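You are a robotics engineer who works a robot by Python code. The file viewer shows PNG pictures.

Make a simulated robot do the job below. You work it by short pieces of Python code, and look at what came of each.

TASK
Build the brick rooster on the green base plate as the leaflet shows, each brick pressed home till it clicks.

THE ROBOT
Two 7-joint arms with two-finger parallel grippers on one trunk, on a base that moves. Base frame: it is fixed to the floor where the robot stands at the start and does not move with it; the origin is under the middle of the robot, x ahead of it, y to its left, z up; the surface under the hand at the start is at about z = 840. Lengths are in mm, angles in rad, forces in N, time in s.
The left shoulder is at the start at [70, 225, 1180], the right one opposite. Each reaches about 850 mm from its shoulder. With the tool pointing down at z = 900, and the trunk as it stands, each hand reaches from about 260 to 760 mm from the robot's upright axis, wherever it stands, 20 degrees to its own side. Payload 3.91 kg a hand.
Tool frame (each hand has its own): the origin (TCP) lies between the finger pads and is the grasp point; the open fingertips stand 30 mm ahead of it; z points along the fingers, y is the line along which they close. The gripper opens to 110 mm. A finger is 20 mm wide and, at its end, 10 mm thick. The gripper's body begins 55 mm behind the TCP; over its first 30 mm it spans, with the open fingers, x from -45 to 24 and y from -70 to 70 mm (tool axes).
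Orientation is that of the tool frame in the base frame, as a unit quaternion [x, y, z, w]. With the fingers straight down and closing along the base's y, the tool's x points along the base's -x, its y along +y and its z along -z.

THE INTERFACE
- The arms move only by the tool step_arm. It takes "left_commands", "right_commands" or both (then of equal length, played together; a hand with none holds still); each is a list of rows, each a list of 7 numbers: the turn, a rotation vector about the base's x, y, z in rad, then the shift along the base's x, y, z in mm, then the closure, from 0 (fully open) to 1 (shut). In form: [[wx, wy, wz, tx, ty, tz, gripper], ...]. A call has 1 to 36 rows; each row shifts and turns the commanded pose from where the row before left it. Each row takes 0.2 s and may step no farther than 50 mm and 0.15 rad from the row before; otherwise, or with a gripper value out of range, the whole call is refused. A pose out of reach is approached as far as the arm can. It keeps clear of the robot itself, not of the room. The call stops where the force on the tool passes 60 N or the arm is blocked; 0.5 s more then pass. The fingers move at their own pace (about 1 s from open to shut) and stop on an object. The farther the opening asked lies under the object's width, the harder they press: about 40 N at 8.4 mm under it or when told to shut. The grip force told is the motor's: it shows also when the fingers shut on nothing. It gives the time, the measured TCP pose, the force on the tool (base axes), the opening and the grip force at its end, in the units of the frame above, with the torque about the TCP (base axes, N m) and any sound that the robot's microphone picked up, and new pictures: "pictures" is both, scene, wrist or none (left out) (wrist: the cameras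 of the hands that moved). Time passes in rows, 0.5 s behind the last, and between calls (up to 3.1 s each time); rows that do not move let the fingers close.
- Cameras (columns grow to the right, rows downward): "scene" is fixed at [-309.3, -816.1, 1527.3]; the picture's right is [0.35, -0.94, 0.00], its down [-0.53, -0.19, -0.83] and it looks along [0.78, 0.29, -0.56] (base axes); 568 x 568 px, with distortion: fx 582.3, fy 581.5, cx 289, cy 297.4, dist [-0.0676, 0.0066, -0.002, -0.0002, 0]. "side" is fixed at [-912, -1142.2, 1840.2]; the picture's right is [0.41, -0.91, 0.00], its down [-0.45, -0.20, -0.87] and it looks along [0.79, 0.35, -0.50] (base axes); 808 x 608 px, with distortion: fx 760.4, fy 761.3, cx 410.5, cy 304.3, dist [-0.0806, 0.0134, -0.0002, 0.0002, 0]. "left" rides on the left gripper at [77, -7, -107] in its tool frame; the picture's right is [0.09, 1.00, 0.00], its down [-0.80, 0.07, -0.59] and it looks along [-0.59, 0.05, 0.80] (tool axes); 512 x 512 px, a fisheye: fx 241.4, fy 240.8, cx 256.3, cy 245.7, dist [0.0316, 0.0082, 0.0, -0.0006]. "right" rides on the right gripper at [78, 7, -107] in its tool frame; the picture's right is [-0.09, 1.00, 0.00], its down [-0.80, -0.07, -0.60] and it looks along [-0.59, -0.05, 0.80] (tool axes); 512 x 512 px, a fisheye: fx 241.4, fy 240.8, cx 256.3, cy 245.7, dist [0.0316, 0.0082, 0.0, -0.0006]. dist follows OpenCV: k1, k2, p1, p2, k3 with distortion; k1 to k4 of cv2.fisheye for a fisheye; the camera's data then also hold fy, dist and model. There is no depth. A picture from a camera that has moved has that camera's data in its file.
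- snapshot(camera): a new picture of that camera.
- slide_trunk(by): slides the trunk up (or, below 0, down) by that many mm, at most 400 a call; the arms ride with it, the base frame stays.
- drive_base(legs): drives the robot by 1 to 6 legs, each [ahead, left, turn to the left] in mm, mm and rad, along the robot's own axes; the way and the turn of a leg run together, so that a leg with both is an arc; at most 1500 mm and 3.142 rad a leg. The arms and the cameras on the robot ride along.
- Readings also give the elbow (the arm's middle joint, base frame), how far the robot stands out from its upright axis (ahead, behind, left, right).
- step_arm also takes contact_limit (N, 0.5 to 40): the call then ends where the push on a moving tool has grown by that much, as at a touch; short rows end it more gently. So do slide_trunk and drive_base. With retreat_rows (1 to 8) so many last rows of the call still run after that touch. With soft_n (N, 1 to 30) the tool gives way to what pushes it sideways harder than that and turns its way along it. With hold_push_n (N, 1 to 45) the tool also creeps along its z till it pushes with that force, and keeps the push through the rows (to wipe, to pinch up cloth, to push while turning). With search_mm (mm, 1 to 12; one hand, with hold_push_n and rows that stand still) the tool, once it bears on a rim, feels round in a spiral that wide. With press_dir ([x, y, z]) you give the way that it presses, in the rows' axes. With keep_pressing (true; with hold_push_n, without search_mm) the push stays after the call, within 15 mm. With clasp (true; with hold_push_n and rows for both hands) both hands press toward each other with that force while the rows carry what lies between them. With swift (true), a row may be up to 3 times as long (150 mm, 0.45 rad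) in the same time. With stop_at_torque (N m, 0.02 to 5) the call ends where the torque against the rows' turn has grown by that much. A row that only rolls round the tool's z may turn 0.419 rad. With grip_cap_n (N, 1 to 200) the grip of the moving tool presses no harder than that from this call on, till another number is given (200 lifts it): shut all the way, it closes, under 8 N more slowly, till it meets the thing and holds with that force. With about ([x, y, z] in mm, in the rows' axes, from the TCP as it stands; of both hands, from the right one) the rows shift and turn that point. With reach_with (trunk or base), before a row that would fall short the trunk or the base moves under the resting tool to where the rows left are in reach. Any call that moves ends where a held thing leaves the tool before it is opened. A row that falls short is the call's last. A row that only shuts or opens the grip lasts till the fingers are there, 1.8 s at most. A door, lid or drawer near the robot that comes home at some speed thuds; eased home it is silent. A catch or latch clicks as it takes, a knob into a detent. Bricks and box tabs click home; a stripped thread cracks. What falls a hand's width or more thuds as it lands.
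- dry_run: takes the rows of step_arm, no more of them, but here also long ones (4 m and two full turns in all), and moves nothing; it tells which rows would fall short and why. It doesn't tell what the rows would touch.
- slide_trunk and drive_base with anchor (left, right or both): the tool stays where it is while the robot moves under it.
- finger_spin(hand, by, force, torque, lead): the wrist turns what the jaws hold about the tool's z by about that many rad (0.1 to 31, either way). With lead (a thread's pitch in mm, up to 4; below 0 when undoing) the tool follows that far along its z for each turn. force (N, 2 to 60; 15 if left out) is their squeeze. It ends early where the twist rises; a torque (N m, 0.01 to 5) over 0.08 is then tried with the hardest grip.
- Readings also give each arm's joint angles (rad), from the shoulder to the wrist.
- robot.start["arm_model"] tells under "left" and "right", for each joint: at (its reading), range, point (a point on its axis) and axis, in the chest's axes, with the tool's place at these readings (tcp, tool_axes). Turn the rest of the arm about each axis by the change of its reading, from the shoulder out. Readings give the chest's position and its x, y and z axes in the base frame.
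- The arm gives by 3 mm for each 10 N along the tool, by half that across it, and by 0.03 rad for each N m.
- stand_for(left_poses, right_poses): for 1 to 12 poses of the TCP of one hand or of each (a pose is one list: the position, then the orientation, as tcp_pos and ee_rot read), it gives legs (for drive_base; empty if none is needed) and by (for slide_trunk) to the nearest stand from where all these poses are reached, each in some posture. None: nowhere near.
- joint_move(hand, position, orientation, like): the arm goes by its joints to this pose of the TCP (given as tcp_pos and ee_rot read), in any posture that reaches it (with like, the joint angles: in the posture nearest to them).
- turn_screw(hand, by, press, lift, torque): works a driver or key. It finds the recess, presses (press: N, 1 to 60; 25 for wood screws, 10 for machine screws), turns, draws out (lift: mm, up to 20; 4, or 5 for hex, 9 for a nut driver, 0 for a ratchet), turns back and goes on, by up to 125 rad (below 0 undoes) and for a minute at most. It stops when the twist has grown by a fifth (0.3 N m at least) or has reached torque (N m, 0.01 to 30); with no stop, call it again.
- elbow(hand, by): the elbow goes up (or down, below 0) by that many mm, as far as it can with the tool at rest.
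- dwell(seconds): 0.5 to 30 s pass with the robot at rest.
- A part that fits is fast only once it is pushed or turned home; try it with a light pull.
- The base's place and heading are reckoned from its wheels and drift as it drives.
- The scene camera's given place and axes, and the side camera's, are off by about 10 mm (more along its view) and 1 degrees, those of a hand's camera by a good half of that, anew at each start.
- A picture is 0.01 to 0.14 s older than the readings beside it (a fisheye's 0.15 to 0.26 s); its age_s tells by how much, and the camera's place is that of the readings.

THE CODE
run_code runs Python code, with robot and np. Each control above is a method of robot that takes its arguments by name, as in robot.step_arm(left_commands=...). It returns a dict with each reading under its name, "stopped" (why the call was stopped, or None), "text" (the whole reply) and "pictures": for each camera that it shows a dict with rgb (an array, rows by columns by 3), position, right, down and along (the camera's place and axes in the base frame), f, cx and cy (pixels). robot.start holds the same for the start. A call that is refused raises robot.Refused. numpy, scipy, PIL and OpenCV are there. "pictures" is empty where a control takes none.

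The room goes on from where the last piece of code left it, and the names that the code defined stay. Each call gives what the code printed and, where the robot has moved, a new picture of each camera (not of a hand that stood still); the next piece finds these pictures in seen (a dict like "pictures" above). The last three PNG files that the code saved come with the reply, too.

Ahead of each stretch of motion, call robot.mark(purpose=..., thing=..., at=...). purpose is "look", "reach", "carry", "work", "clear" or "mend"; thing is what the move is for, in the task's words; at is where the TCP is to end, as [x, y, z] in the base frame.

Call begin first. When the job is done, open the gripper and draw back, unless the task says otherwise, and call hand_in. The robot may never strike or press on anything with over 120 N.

Request:
begin()

```text
The code runs in /workdir/runs/start0.
t: 0.0
left_tcp_pos: [512.2, -4.8, 1113.7]
left_ee_rot: [0.001, 1.0, 0.001, 0.0]
left_ft_force: [0.1, 0.3, -0.4]
left_ft_torque: [-0.02, 0.02, 0.01]
left_finger_gap: 109.9
left_grasp_force: 0.0
left_joint angles: [2.271, 0.026, -1.981, 1.257, -1.461, 0.777, 2.697]
left_elbow: [303.5, 216.2, 1367.0]
right_tcp_pos: [421.6, -446.4, 1120.4]
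right_ee_rot: [0.0, 1.0, 0.001, -0.001]
right_ft_force: [-0.2, -0.4, 0.4]
right_ft_torque: [0.0, -0.05, 0.01]
right_finger_gap: 110.0
right_grasp_force: 0.0
right_joint angles: [-0.147, 2.321, 0.18, 1.689, -1.442, 0.73, 1.868]
right_elbow: [117.6, -442.4, 1381.3]
trunk travel left (down, up): [-675.0, 265.0]
robot x, y, heading: [-0.0, 0.6, 0.0]
stands out: [563.0, 265.0, 287.0, 519.0]
chest position: [4.8, -1.8, 1180.2]
chest axes: [[1.0, 0.0, -0.0038], [0.0, 1.0, 0.002], [0.0038, -0.002, 1.0]]
at 0 s; pictures: scene, right, left, side
```

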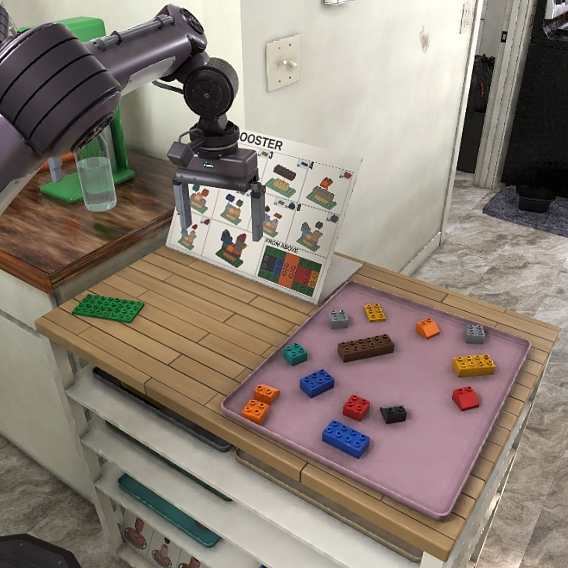

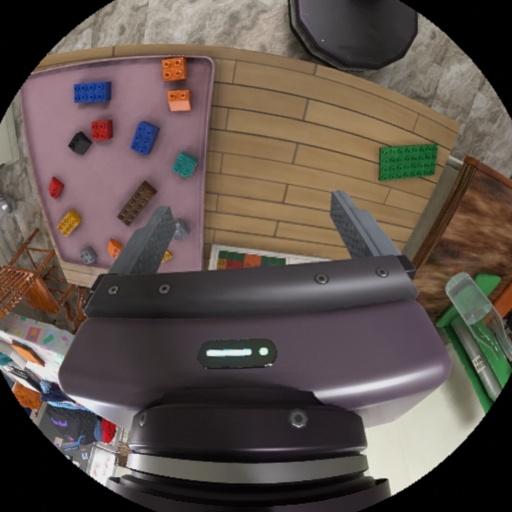

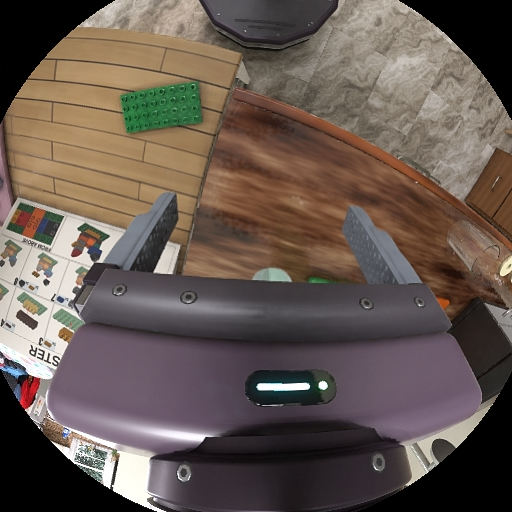

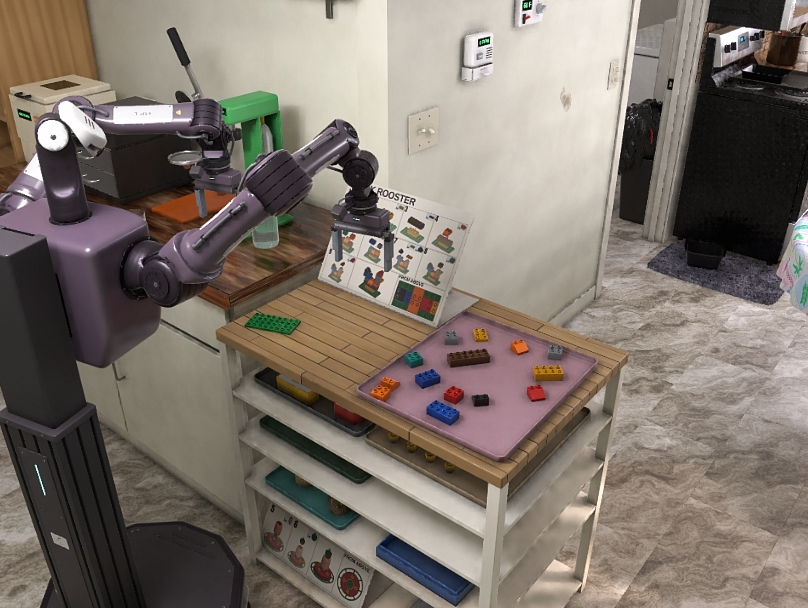

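```python
import os, cv2, numpy as np
from PIL import Image
print(os.getcwd(), os.listdir('.'))
print(robot.start.keys())
P=robot.start['pictures']
for k,v in P.items():
    print(k,{a:(b if a!='rgb' else b.shape) for a,b in v.items()})
print(robot.start['arm_model'])
def crop(img,x0,y0,x1,y1,s,name):
    c=img[y0:y1,x0:x1]
    c=cv2.resize(c,None,fx=s,fy=s,interpolation=cv2.INTER_CUBIC)
    Image.fromarray(c).save(name)
crop(P['scene']['rgb'],155,120,375,320,5,'a.png')
crop(P['side']['rgb'],305,175,485,335,6,'b.png')
crop(P['left']['rgb'],0,180,140,380,5,'c.png')
```

```text
/workdir/runs/start0 ['now.json', '.link', '.new', '.mark', '.shown', 'printed.txt', 'pics']
dict_keys(['stopped', 'text', 't', 'left_tcp_pos', 'left_ee_rot', 'left_ft_force', 'left_ft_torque', 'left_finger_gap', 'left_grasp_force', 'left_joint angles', 'left_elbow', 'right_tcp_pos', 'right_ee_rot', 'right_ft_force', 'right_ft_torque', 'right_finger_gap', 'right_grasp_force', 'right_joint angles', 'right_elbow', 'trunk travel left (down, up)', 'robot x, y, heading', 'stands out', 'chest position', 'chest axes', 'pictures', 'arm_model'])
scene {'position': array([-309.3, -816.1, 1527.3]), 'right': array([ 0.3464, -0.9381,  0.    ]), 'down': array([-0.5252, -0.1939, -0.8286]), 'along': array([ 0.7773,  0.287 , -0.5599]), 'f': 582.3, 'cx': 289.0, 'cy': 297.4, 'fy': 581.5, 'dist': array([-0.0676,  0.0066, -0.002 , -0.0002,  0.    ]), 'model': 'radial', 'age_s': 0.033, 'rgb': (568, 568, 3)}
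right {'position': array([ 343.8, -441.2, 1227.6]), 'right': array([ 0.0881,  0.9961, -0.0011]), 'down': array([ 0.8016, -0.0702,  0.5937]), 'along': array([ 0.5913, -0.0533, -0.8047]), 'f': 241.4, 'cx': 256.3, 'cy': 245.7, 'fy': 240.8, 'dist': array([ 0.0316,  0.0082,  0.    , -0.0006]), 'model': 'fisheye', 'age_s': 0.18, 'rgb': (512, 512, 3)}
left {'position': array([ 435.6,  -11.1, 1221.7]), 'right': array([-8.830e-02,  9.961e-01, -2.000e-04]), 'down': array([0.8015, 0.0712, 0.5938]), 'along': array([ 0.5914,  0.0523, -0.8047]), 'f': 241.4, 'cx': 256.3, 'cy': 245.7, 'fy': 240.8, 'dist': array([ 0.0316,  0.0082,  0.    , -0.0006]), 'model': 'fisheye', 'age_s': 0.213, 'rgb': (512, 512, 3)}
side {'position': array([ -912. , -1142.2,  1840.2]), 'right': array([ 0.4086, -0.9127,  0.    ]), 'down': array([-0.4527, -0.2027, -0.8683]), 'along': array([ 0.7925,  0.3548, -0.496 ]), 'f': 760.4, 'cx': 410.5, 'cy': 304.3, 'fy': 761.3, 'dist': array([-0.0806,  0.0134, -0.0002,  0.0002,  0.    ]), 'model': 'radial', 'age_s': 0.022, 'rgb': (608, 808, 3)}
{'left': {'at': [2.2712, 0.02635, -1.98147, 1.25681, -1.46014, 0.77615, 2.69566], 'range': [[-1.15192, 2.96706], [-0.40143, 2.56563], [-2.56563, 2.56563], [0.03491, 2.51327], [-1.46608, 1.46608], [-2.00713, 2.00713], [-3.00197, 3.00197]], 'point': [[65.5, 157.3, 0.1], [65.5, 227.3, 0.0], [134.0, 229.8, 58.3], [299.6, 217.3, 188.4], [454.5, -22.7, 181.8], [502.2, -0.2, 128.5], [502.6, -0.4, 73.5]], 'axis': [[0.0, -1.0, 0.002], [-0.6475, 0.0015, 0.7621], [-0.7618, -0.0277, -0.6472], [0.5857, 0.3976, -0.7063], [-0.639, -0.3096, -0.7041], [-0.4309, 0.9024, -0.0057], [-0.007, 0.003, 1.0]], 'slides': [False, False, False, False, False, False, False], 'tcp': [503.6, -0.8, -61.5], 'tool_axes': [[-1.0, 0.0003, -0.007], [0.0003, 1.0, -0.003],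 [0.007, -0.003, -1.0]]}, 'right': {'at': [-0.14748, 2.32146, 0.18029, 1.68861, -1.44094, 0.73007, 1.86768], 'range': [[-1.15192, 2.96706], [-0.40143, 2.56563], [-2.56563, 2.56563], [0.03491, 2.51327], [-1.46608, 1.46608], [-2.00713, 2.00713], [-3.00197, 3.00197]], 'point': [[65.5, -152.7, 0.7], [65.5, -222.7, 0.9], [74.3, -288.4, 61.8], [114.6, -439.2, 203.6], [396.5, -394.4, 191.2], [411.5, -442.4, 135.5], [411.9, -442.5, 80.5]], 'axis': [[0.0, -1.0, 0.002], [-0.9897, 0.0003, 0.1431], [0.0976, -0.7299, 0.6765], [-0.0746, 0.6725, 0.7364], [0.2136, -0.7105, 0.6705], [0.9562, 0.2926, 0.0055], [0.0066, -0.0029, -1.0]], 'slides': [False, False, False, False, False, False, False], 'tcp': [412.8, -442.9, -54.5], 'tool_axes': [[-1.0, -0.0001, -0.0066], [-0.0001, 1.0, -0.0029], [0.0066, -0.0029, -1.0]]}}
at 0 s; pictures: a.png, b.png, c.png
```

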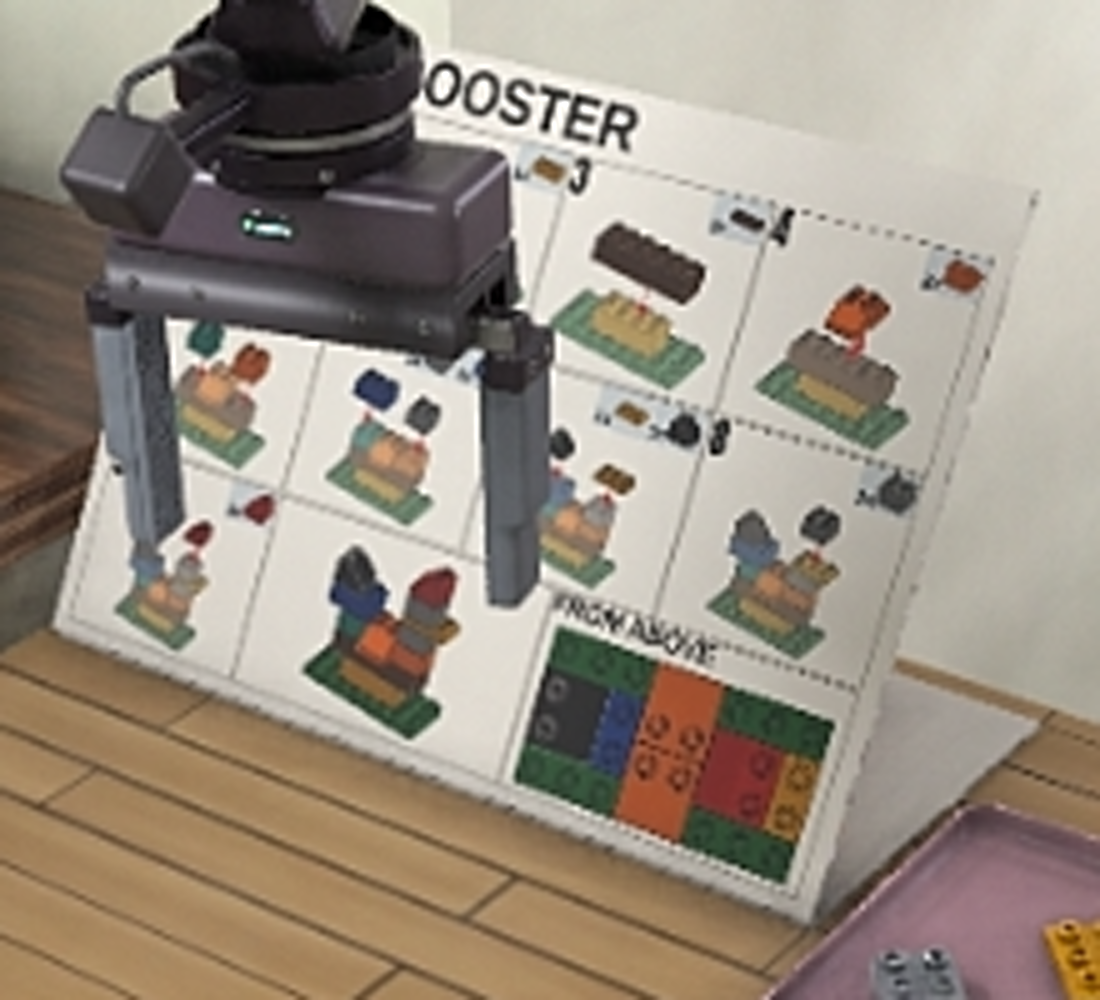

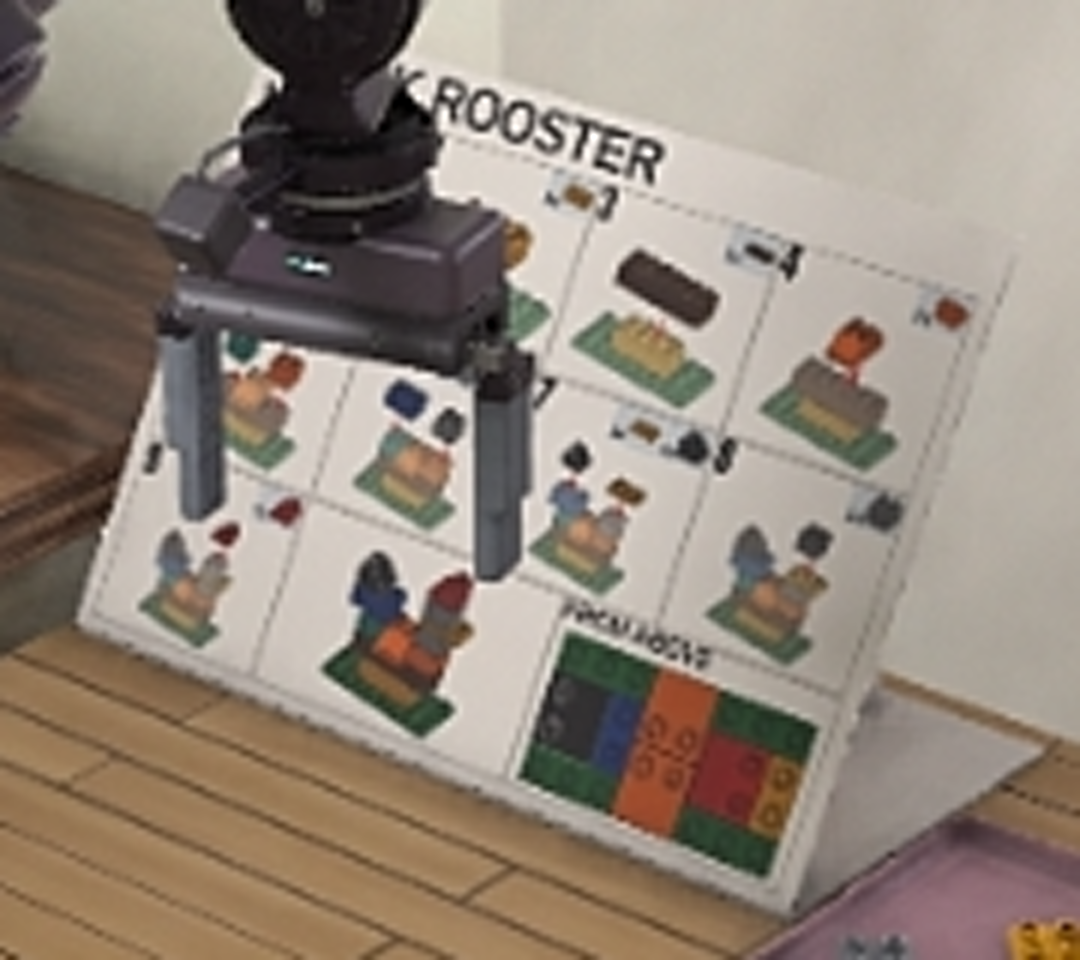

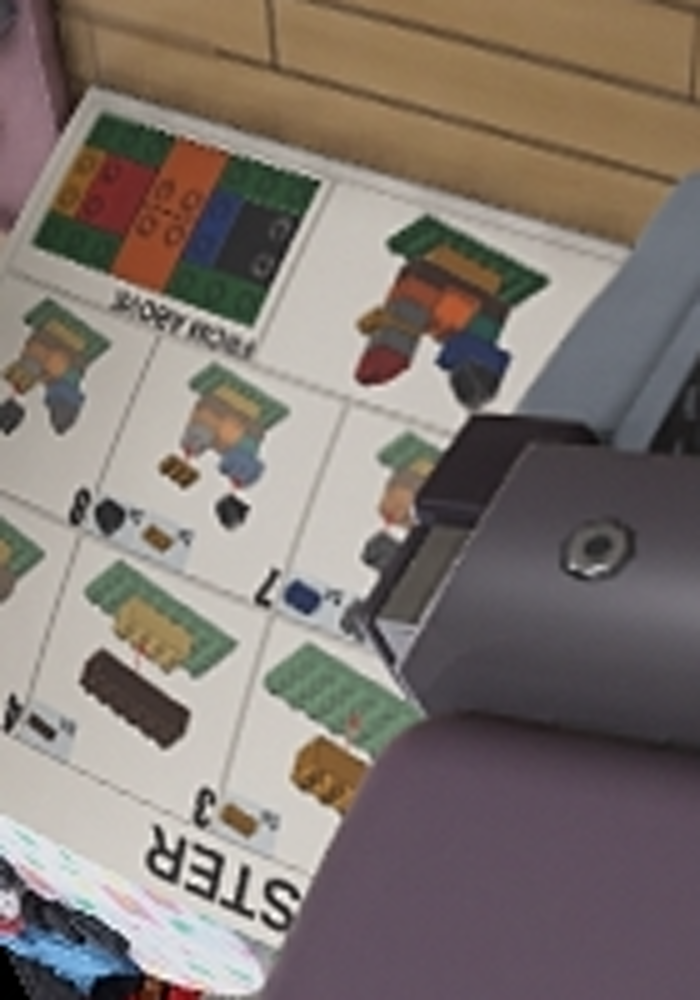

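```python
from scipy.spatial.transform import Rotation as Rot
from scipy.optimize import least_squares
def Kmat(c): return np.array([[c['f'],0,c['cx']],[0,c['fy'],c['cy']],[0,0,1.]])
def Rcam(c):
    R=np.array([c['right'],c['down'],c['along']],float)
    u,s,vt=np.linalg.svd(R); return u@vt
def proj(c,X):
    X=np.atleast_2d(np.array(X,float))
    Xc=(X-c['position'])@Rcam(c).T
    d=np.array(c['dist'],float)
    if c['model']=='fisheye':
        r=np.hypot(Xc[:,0],Xc[:,1])+1e-12; th=np.arctan2(r,Xc[:,2])
        td=th*(1+d[0]*th**2+d[1]*th**4+d[2]*th**6+d[3]*th**8)
        x=td*Xc[:,0]/r; y=td*Xc[:,1]/r
    else:
        a=Xc[:,0]/Xc[:,2]; b=Xc[:,1]/Xc[:,2]; r2=a*a+b*b
        k=1+d[0]*r2+d[1]*r2**2+d[4]*r2**3
        x=a*k+2*d[2]*a*b+d[3]*(r2+2*a*a); y=b*k+d[2]*(r2+2*b*b)+2*d[3]*a*b
    return np.stack([c['f']*x+c['cx'],c['fy']*y+c['cy']],1)
def ray(c,uv):
    uv=np.atleast_2d(np.array(uv,float)); d=np.array(c['dist'],float)
    if c['model']=='fisheye':
        x=(uv[:,0]-c['cx'])/c['f']; y=(uv[:,1]-c['cy'])/c['fy']; td=np.hypot(x,y)+1e-12
        th=td.copy()
        for i in range(20): th=td/(1+d[0]*th**2+d[1]*th**4+d[2]*th**6+d[3]*th**8)
        v=np.stack([np.sin(th)*x/td,np.sin(th)*y/td,np.cos(th)],1)
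    else:
        n=cv2.undistortPoints(uv.reshape(-1,1,2),Kmat(c),d).reshape(-1,2)
        v=np.c_[n,np.ones(len(n))]; v/=np.linalg.norm(v,axis=1)[:,None]
    return v@Rcam(c)
def onz(c,uv,z):
    v=ray(c,uv); t=(z-c['position'][2])/v[:,2]
    return c['position']+v*t[:,None]
def tri(obs):
    A=np.zeros((3,3)); b=np.zeros(3)
    for c,uv in obs:
        v=ray(c,uv)[0]; M=np.eye(3)-np.outer(v,v); A+=M; b+=M@c['position']
    return np.linalg.solve(A,b)
def planeview(c,O,U,V,w,h,s):
    # O origin (top left), U,V unit vectors, w,h in mm, s px/mm
    uu,vv=np.meshgrid((np.arange(int(w*s))+.5)/s,(np.arange(int(h*s))+.5)/s)
    X=np.array(O,float)+uu[...,None]*np.array(U,float)+vv[...,None]*np.array(V,float)
    p=proj(c,X.reshape(-1,3)).reshape(uu.shape+(2,)).astype(np.float32)
    return cv2.remap(c['rgb'],p[...,0],p[...,1],cv2.INTER_CUBIC)
def topview(c,x0,x1,y0,y1,z,s,grid=50,name=None):
    im=planeview(c,[x1,y1,z],[0,-1,0],[-1,0,0],y1-y0,x1-x0,s).copy()
    if grid:
        for x in range(int(np.ceil(x0/grid)*grid),int(x1)+1,grid):
            r=int((x1-x)*s); cv2.line(im,(0,r),(12,r),(255,255,255),1); cv2.putText(im,str(x),(14,r+4),0,0.4,(255,255,255),1)
            for y in range(int(np.ceil(y0/grid)*grid),int(y1)+1,grid):
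                cv2.drawMarker(im,(int((y1-y)*s),r),(255,255,255),cv2.MARKER_CROSS,5,1)
        for y in range(int(np.ceil(y0/grid)*grid),int(y1)+1,grid):
            q=int((y1-y)*s); cv2.putText(im,str(y),(q-14,12),0,0.4,(255,255,255),1)
    if name: Image.fromarray(im).save(name)
    return im
P0=P
topview(P['right'],250,800,-950,-50,850,1.4,name='a.png')
topview(P['scene'],250,800,-950,-50,850,1.4,name='b.png')
topview(P['left'],250,800,-650,150,845,1.4,name='c.png')
```

```text
at 0 s; pictures: a.png, b.png, c.png
```

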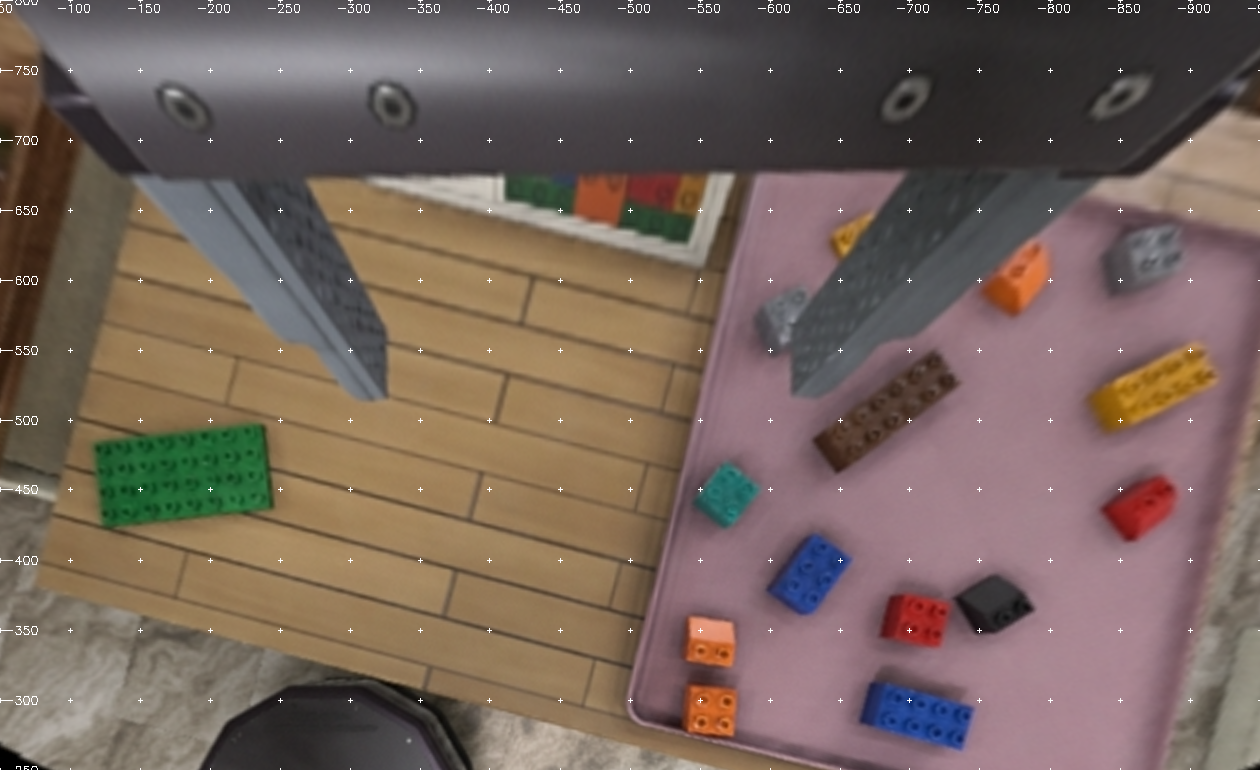

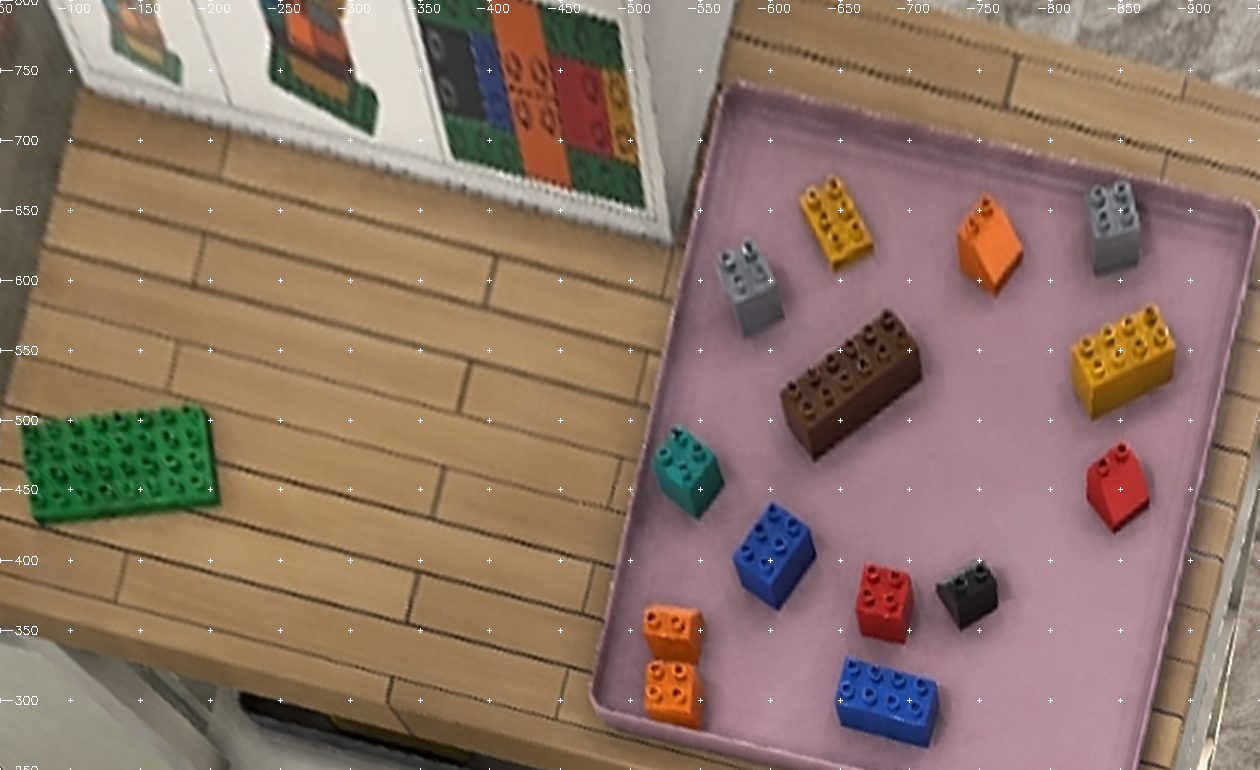

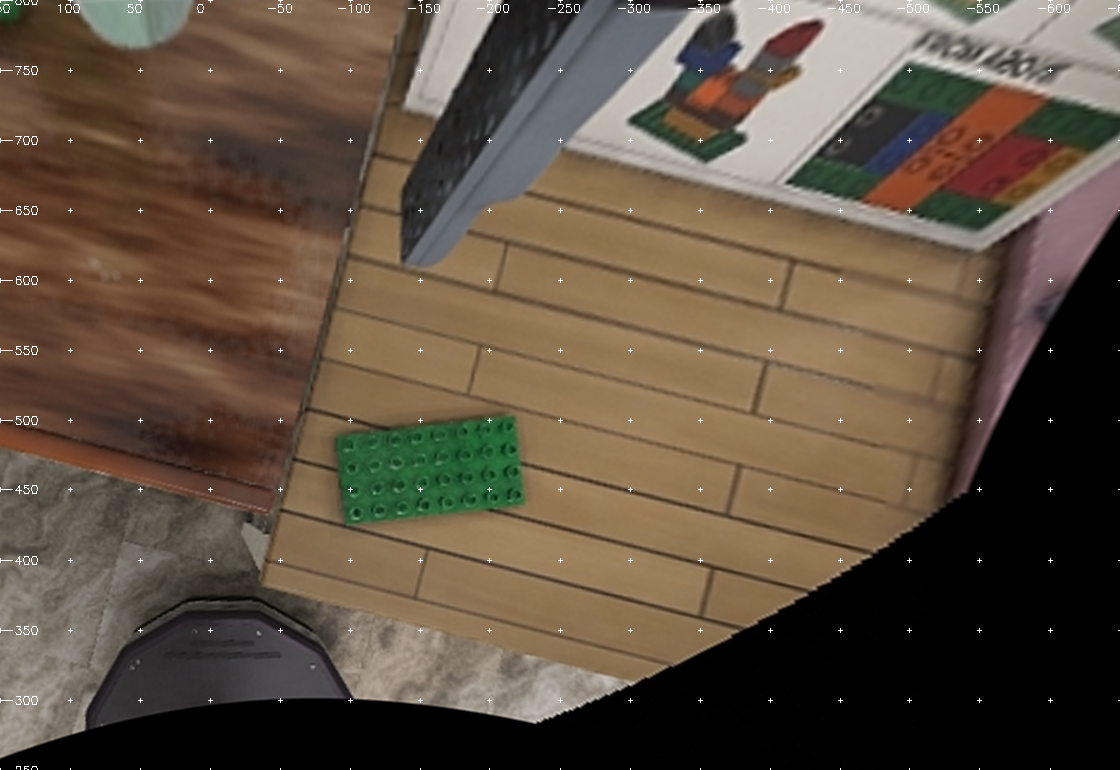

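```python
crop(P['scene']['rgb'],215,270,545,530,4,'a.png')
crop(P['right']['rgb'],10,40,230,280,5,'b.png')
crop(P['side']['rgb'],0,280,420,608,3,'c.png')
AM=robot.start['arm_model']
def fk(hand,q,allp=False):
    m=AM[hand]; R=np.eye(3); t=np.zeros(3); pts=[]
    for i in range(7):
        a=np.array(m['axis'][i]); a=a/np.linalg.norm(a); p=np.array(m['point'][i])
        pts.append(R@p+t)
        Ri=Rot.from_rotvec(a*(q[i]-m['at'][i])).as_matrix()
        t=R@(p-Ri@p)+t; R=R@Ri
    pos=R@np.array(m['tcp'])+t; Rt=R@np.array(m['tool_axes']).T
    return (pos,Rt,np.array(pts)) if allp else (pos,Rt)
pts=np.array(AM['right']['point'])
print(np.linalg.norm(pts[3]-pts[1]),np.linalg.norm(pts[4]-pts[3]),np.linalg.norm(pts[5]-pts[4]),np.linalg.norm(pts[5]-pts[3]))
def Rtool(th):
    return Rot.from_rotvec([0,0,th]).as_matrix()@np.diag([-1.,1,-1])
def quat(R): return Rot.from_matrix(R).as_quat().tolist()
poses=[[460,-165,880]+quat(Rtool(np.radians(96))),[460,-200,1000]+quat(Rtool(np.radians(96))),
 [620,-870,870]+quat(Rtool(np.radians(90))),[535,-880,870]+quat(Rtool(np.radians(117))),[640,-670,870]+quat(Rtool(np.radians(30))),[290,-560,870]+quat(Rtool(np.radians(0))),[440,-875,870]+quat(Rtool(np.radians(30)))]
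print(robot.stand_for(right_poses=poses))
```

```text
300.61661630721613 285.70686026065243 75.04325419383143 304.6267552267857
{'stopped': None, 'text': 'legs: [[-75.0, -525.0, 0.0], [0.0, 0.0, 1.047]]\nby: 100.0', 'legs': [[-75.0, -525.0, 0.0], [0.0, 0.0, 1.047]], 'by': 100.0, 'pictures': {}}
at 0 s; pictures: scene, side, a.png, b.png, c.png
```

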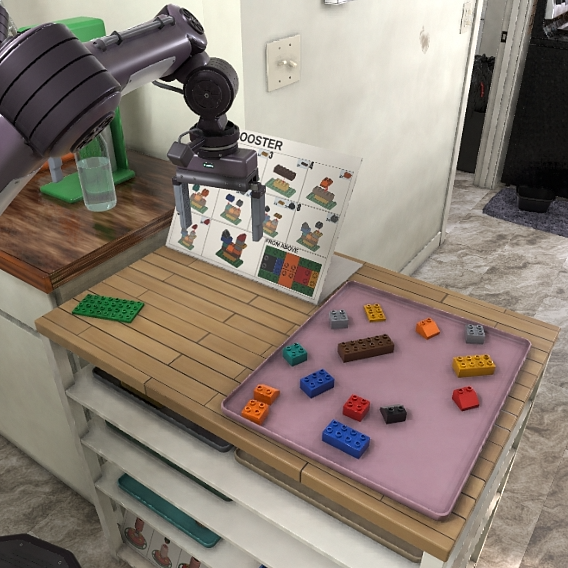

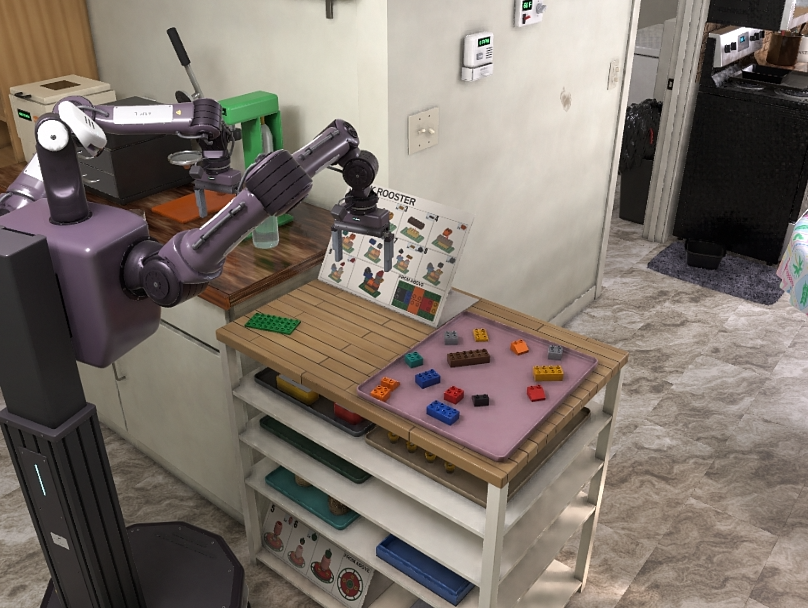

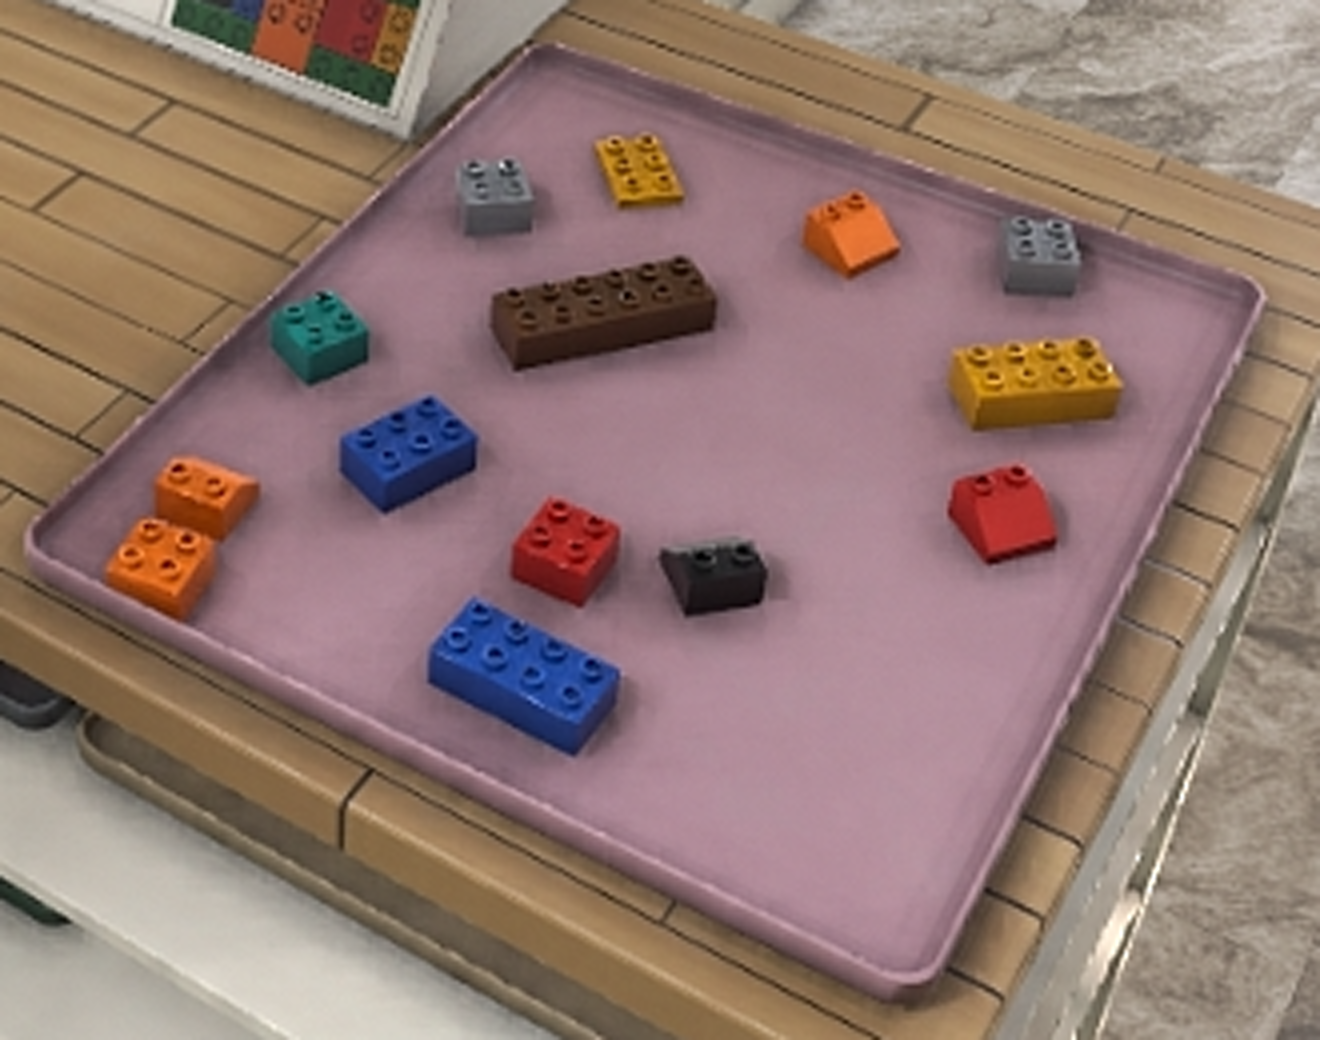

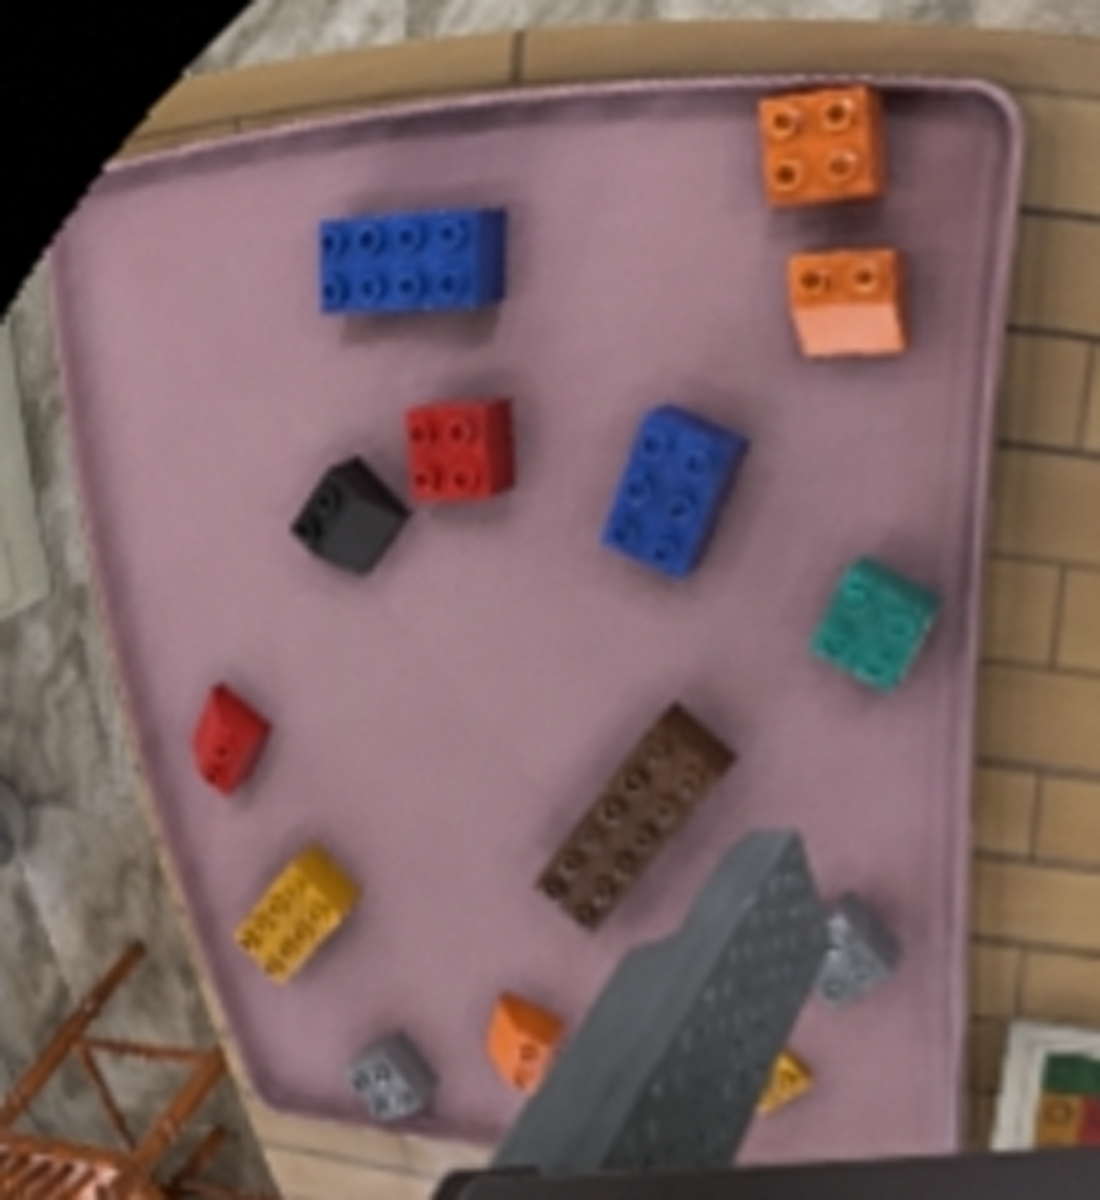

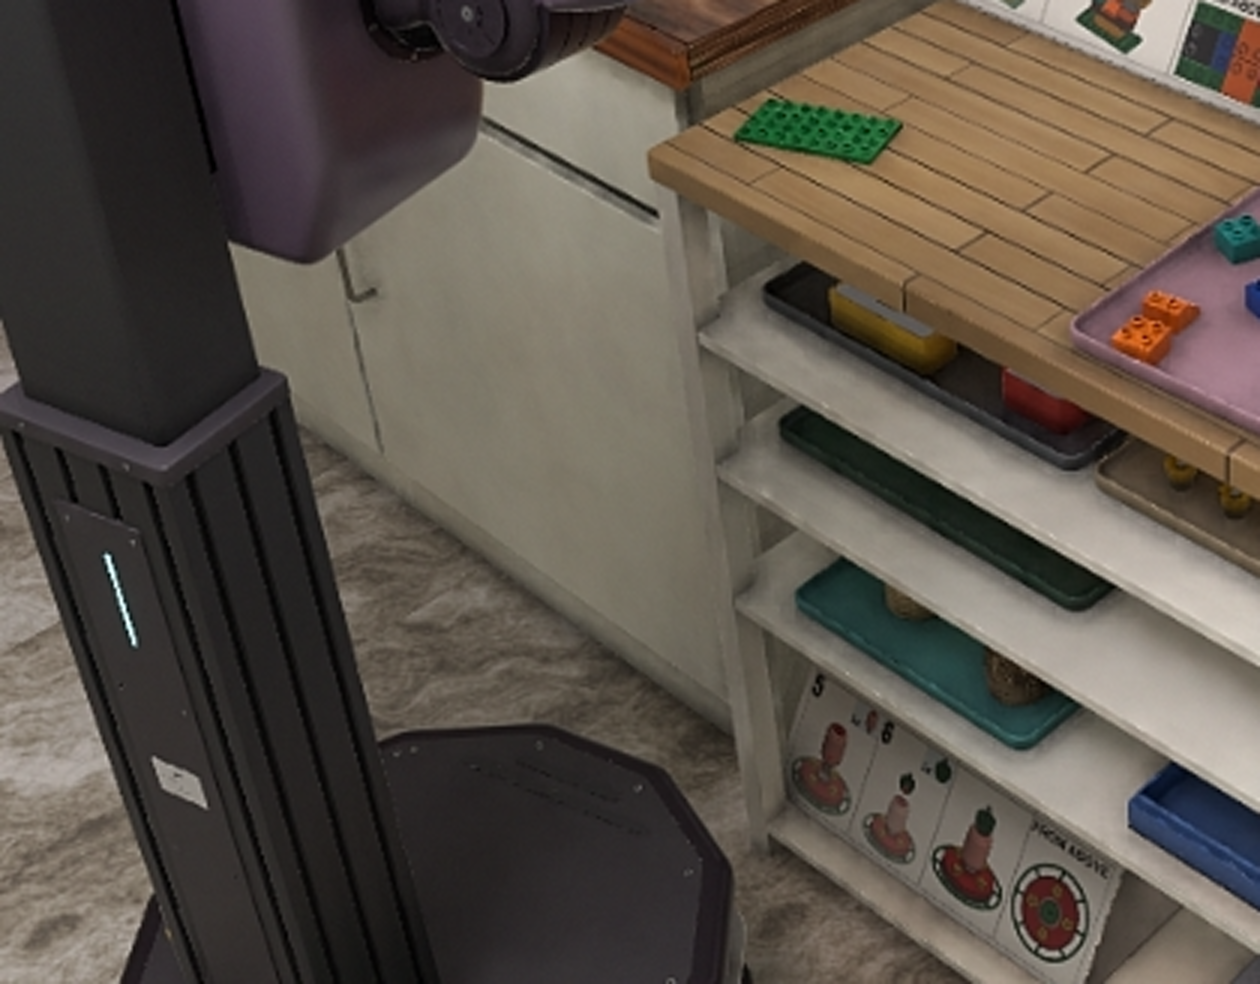

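```python
src=r'''
import numpy as np, cv2
from PIL import Image
from scipy.spatial.transform import Rotation as Rot
from scipy.optimize import least_squares
from scipy.ndimage import map_coordinates, gaussian_filter
PITCH=16.0; BH=19.2; SR=4.7; SH=4.5
def make_model(nx,ny,h,slope=False,lip=4.0,gap=0.1):
    # local frame: origin at the bottom centre, x along nx; a slope has its studs at -x and falls toward +x
    a=nx*PITCH/2-gap; b=ny*PITCH/2-gap
    if slope: prof=[(-a,0),(a,0),(a,lip),(0,h),(-a,h)]
    else: prof=[(-a,0),(a,0),(a,h),(-a,h)]
    n=len(prof); planes=[]; edges=[]
    for i in range(n):
        p=np.array(prof[i],float); q=np.array(prof[(i+1)%n],float); d=q-p; nn=np.array([d[1],0,-d[0]])/np.linalg.norm(d)
        planes.append((nn,nn[0]*p[0]+nn[2]*p[1]))
    planes.append((np.array([0,1.,0]),b)); planes.append((np.array([0,-1.,0]),b))
    for i in range(n):
        p=prof[i]; q=prof[(i+1)%n]
        edges.append((np.array([p[0],-b,p[1]]),np.array([p[0],b,p[1]]),i,(i-1)%n))
        edges.append((np.array([p[0],b,p[1]]),np.array([q[0],b,q[1]]),i,n))
        edges.append((np.array([p[0],-b,p[1]]),np.array([q[0],-b,q[1]]),i,n+1))
    studs=[((i-(nx-1)/2)*PITCH,(j-(ny-1)/2)*PITCH) for i in range(1 if slope else nx) for j in range(ny)]
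    return dict(nx=nx,ny=ny,h=h,planes=planes,edges=edges,studs=np.array(studs),slope=slope)
def Tm(x,y,z,yaw,rx=0,ry=0):
    T=np.eye(4); T[:3,:3]=(Rot.from_rotvec([0,0,yaw])*Rot.from_rotvec([rx,ry,0])).as_matrix(); T[:3,3]=[x,y,z]; return T
def ap(T,X): return np.asarray(X,float)@T[:3,:3].T+T[:3,3]
def hits(m,T,C,X,eps=0.4,studs=True):
    # is the segment from C to X (world) blocked by the model
    Ti=np.linalg.inv(T); c=ap(Ti,C); x=ap(Ti,X); d=x-c; L=np.linalg.norm(d,axis=1); d=d/L[:,None]
    t0=np.zeros(len(x)); t1=L-eps
    for nn,o in m['planes']:
        den=d@nn; num=(o-0.05)-c@nn
        with np.errstate(divide='ignore',invalid='ignore'): t=num/den
        t0=np.where(den<0,np.maximum(t0,t),t0); t1=np.where(den>0,np.minimum(t1,t),t1)
    out=t0<t1
    if studs and len(m['studs']):
        with np.errstate(divide='ignore',invalid='ignore'):
            ta=(m['h']+SH-0.05-c[2])/d[:,2]; tb=(m['h']-c[2])/d[:,2]
        lo=np.maximum(np.minimum(ta,tb),0); hi=np.minimum(np.maximum(ta,tb),L-eps)
        A=d[:,0]**2+d[:,1]**2+1e-12
        for s in m['studs']:
            e=c[:2]-s; B=d[:,:2]@e; D=B*B-A*(e@e-(SR-0.05)**2); ok=D>0; sq=np.sqrt(np.maximum(D,0))
            out|=ok&(np.maximum(lo,(-B-sq)/A)<np.minimum(hi,(-B+sq)/A))
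    return out
def edge_pts(m,T,C,step=2.0,studs=True,margin=1.5):
    c=ap(np.linalg.inv(T),C); P=[];D=[];K=[]
    front=[(c@nn-o)>0 for nn,o in m['planes']]
    for p,q,f1,f2 in m['edges']:
        if not(front[f1] or front[f2]): continue
        L=np.linalg.norm(q-p)
        if L<2*margin+0.5: continue
        n=max(1,int((L-2*margin)/step)+1); d=(q-p)/L
        kind=0 if front[f1]!=front[f2] else 1
        if max(p[2],q[2])<0.01: kind=3
        for t in np.linspace(margin,L-margin,n): P.append(p+d*t); D.append(d); K.append(kind)
    if studs:
        for s in m['studs']:
            for a in np.arange(12)*np.pi/6:
                P.append([s[0]+SR*np.cos(a),s[1]+SR*np.sin(a),m['h']+SH]); D.append([-np.sin(a),np.cos(a),0]); K.append(2)
    return np.array(P,float),np.array(D,float),np.array(K)
'''
open('bk.py','w').write(src); exec(src)
MOD={'plate':make_model(8,4,6.4),'y24':make_model(4,2,BH),'brown':make_model(6,2,BH),'osA':make_model(2,2,BH,True),'osB':make_model(2,2,BH,True),
 'teal':make_model(2,2,BH),'o22':make_model(2,2,BH),'b23':make_model(3,2,BH),'gA':make_model(2,2,BH),'gB':make_model(2,2,BH),
 'yp':make_model(3,2,6.4),'blk':make_model(2,2,BH,True),'rs':make_model(2,2,BH,True),'r22':make_model(2,2,BH),'b24':make_model(4,2,BH)}
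def uncrop(pts,x0,y0,s): return (np.array(pts,float)+0.5)/s-0.5+[x0,y0]
# rough poses from stud centres in the scene picture
st={'y24':[(980,353),(1016,350),(1051,348),(1086,346),(993,377),(1028,374),(1065,372),(1101,369)],
'brown':[(515,295),(548,289),(582,282),(615,276),(648,270),(681,264),(528,317),(562,311),(595,304),(628,297),(661,290),(694,284)],
'b24':[(479,608),(516,628),(553,648),(591,669),(457,636),(494,656),(532,677),(571,696)]}
for k,v in st.items():
    X=onz(P0['scene'],uncrop(v,215,270,4),865); print(k,X.mean(0).round(1),np.linalg.norm(np.diff(X,axis=0),axis=1).round(1))
crop(P0['left']['rgb'],110,70,215,145,10,'a.png')
crop(P0['right']['rgb'],365,130,450,195,12,'b.png')
crop(P0['scene']['rgb'],65,285,155,335,12,'c.png')
```

```text
y24 [ 538.3 -852.4  865. ] [16.7 16.1 16.2 51.4 16.1 16.8 16.7]
brown [ 521.8 -659.   865. ] [16.  16.9 16.3 16.4 16.5 83.7 16.3 16.2 16.4 16.5 16.3]
b24 [ 295.5 -684.3  865. ] [17.2 16.9 17.1 52.4 16.9 17.2 16.7]
at 0 s; pictures: a.png, b.png, c.png
```

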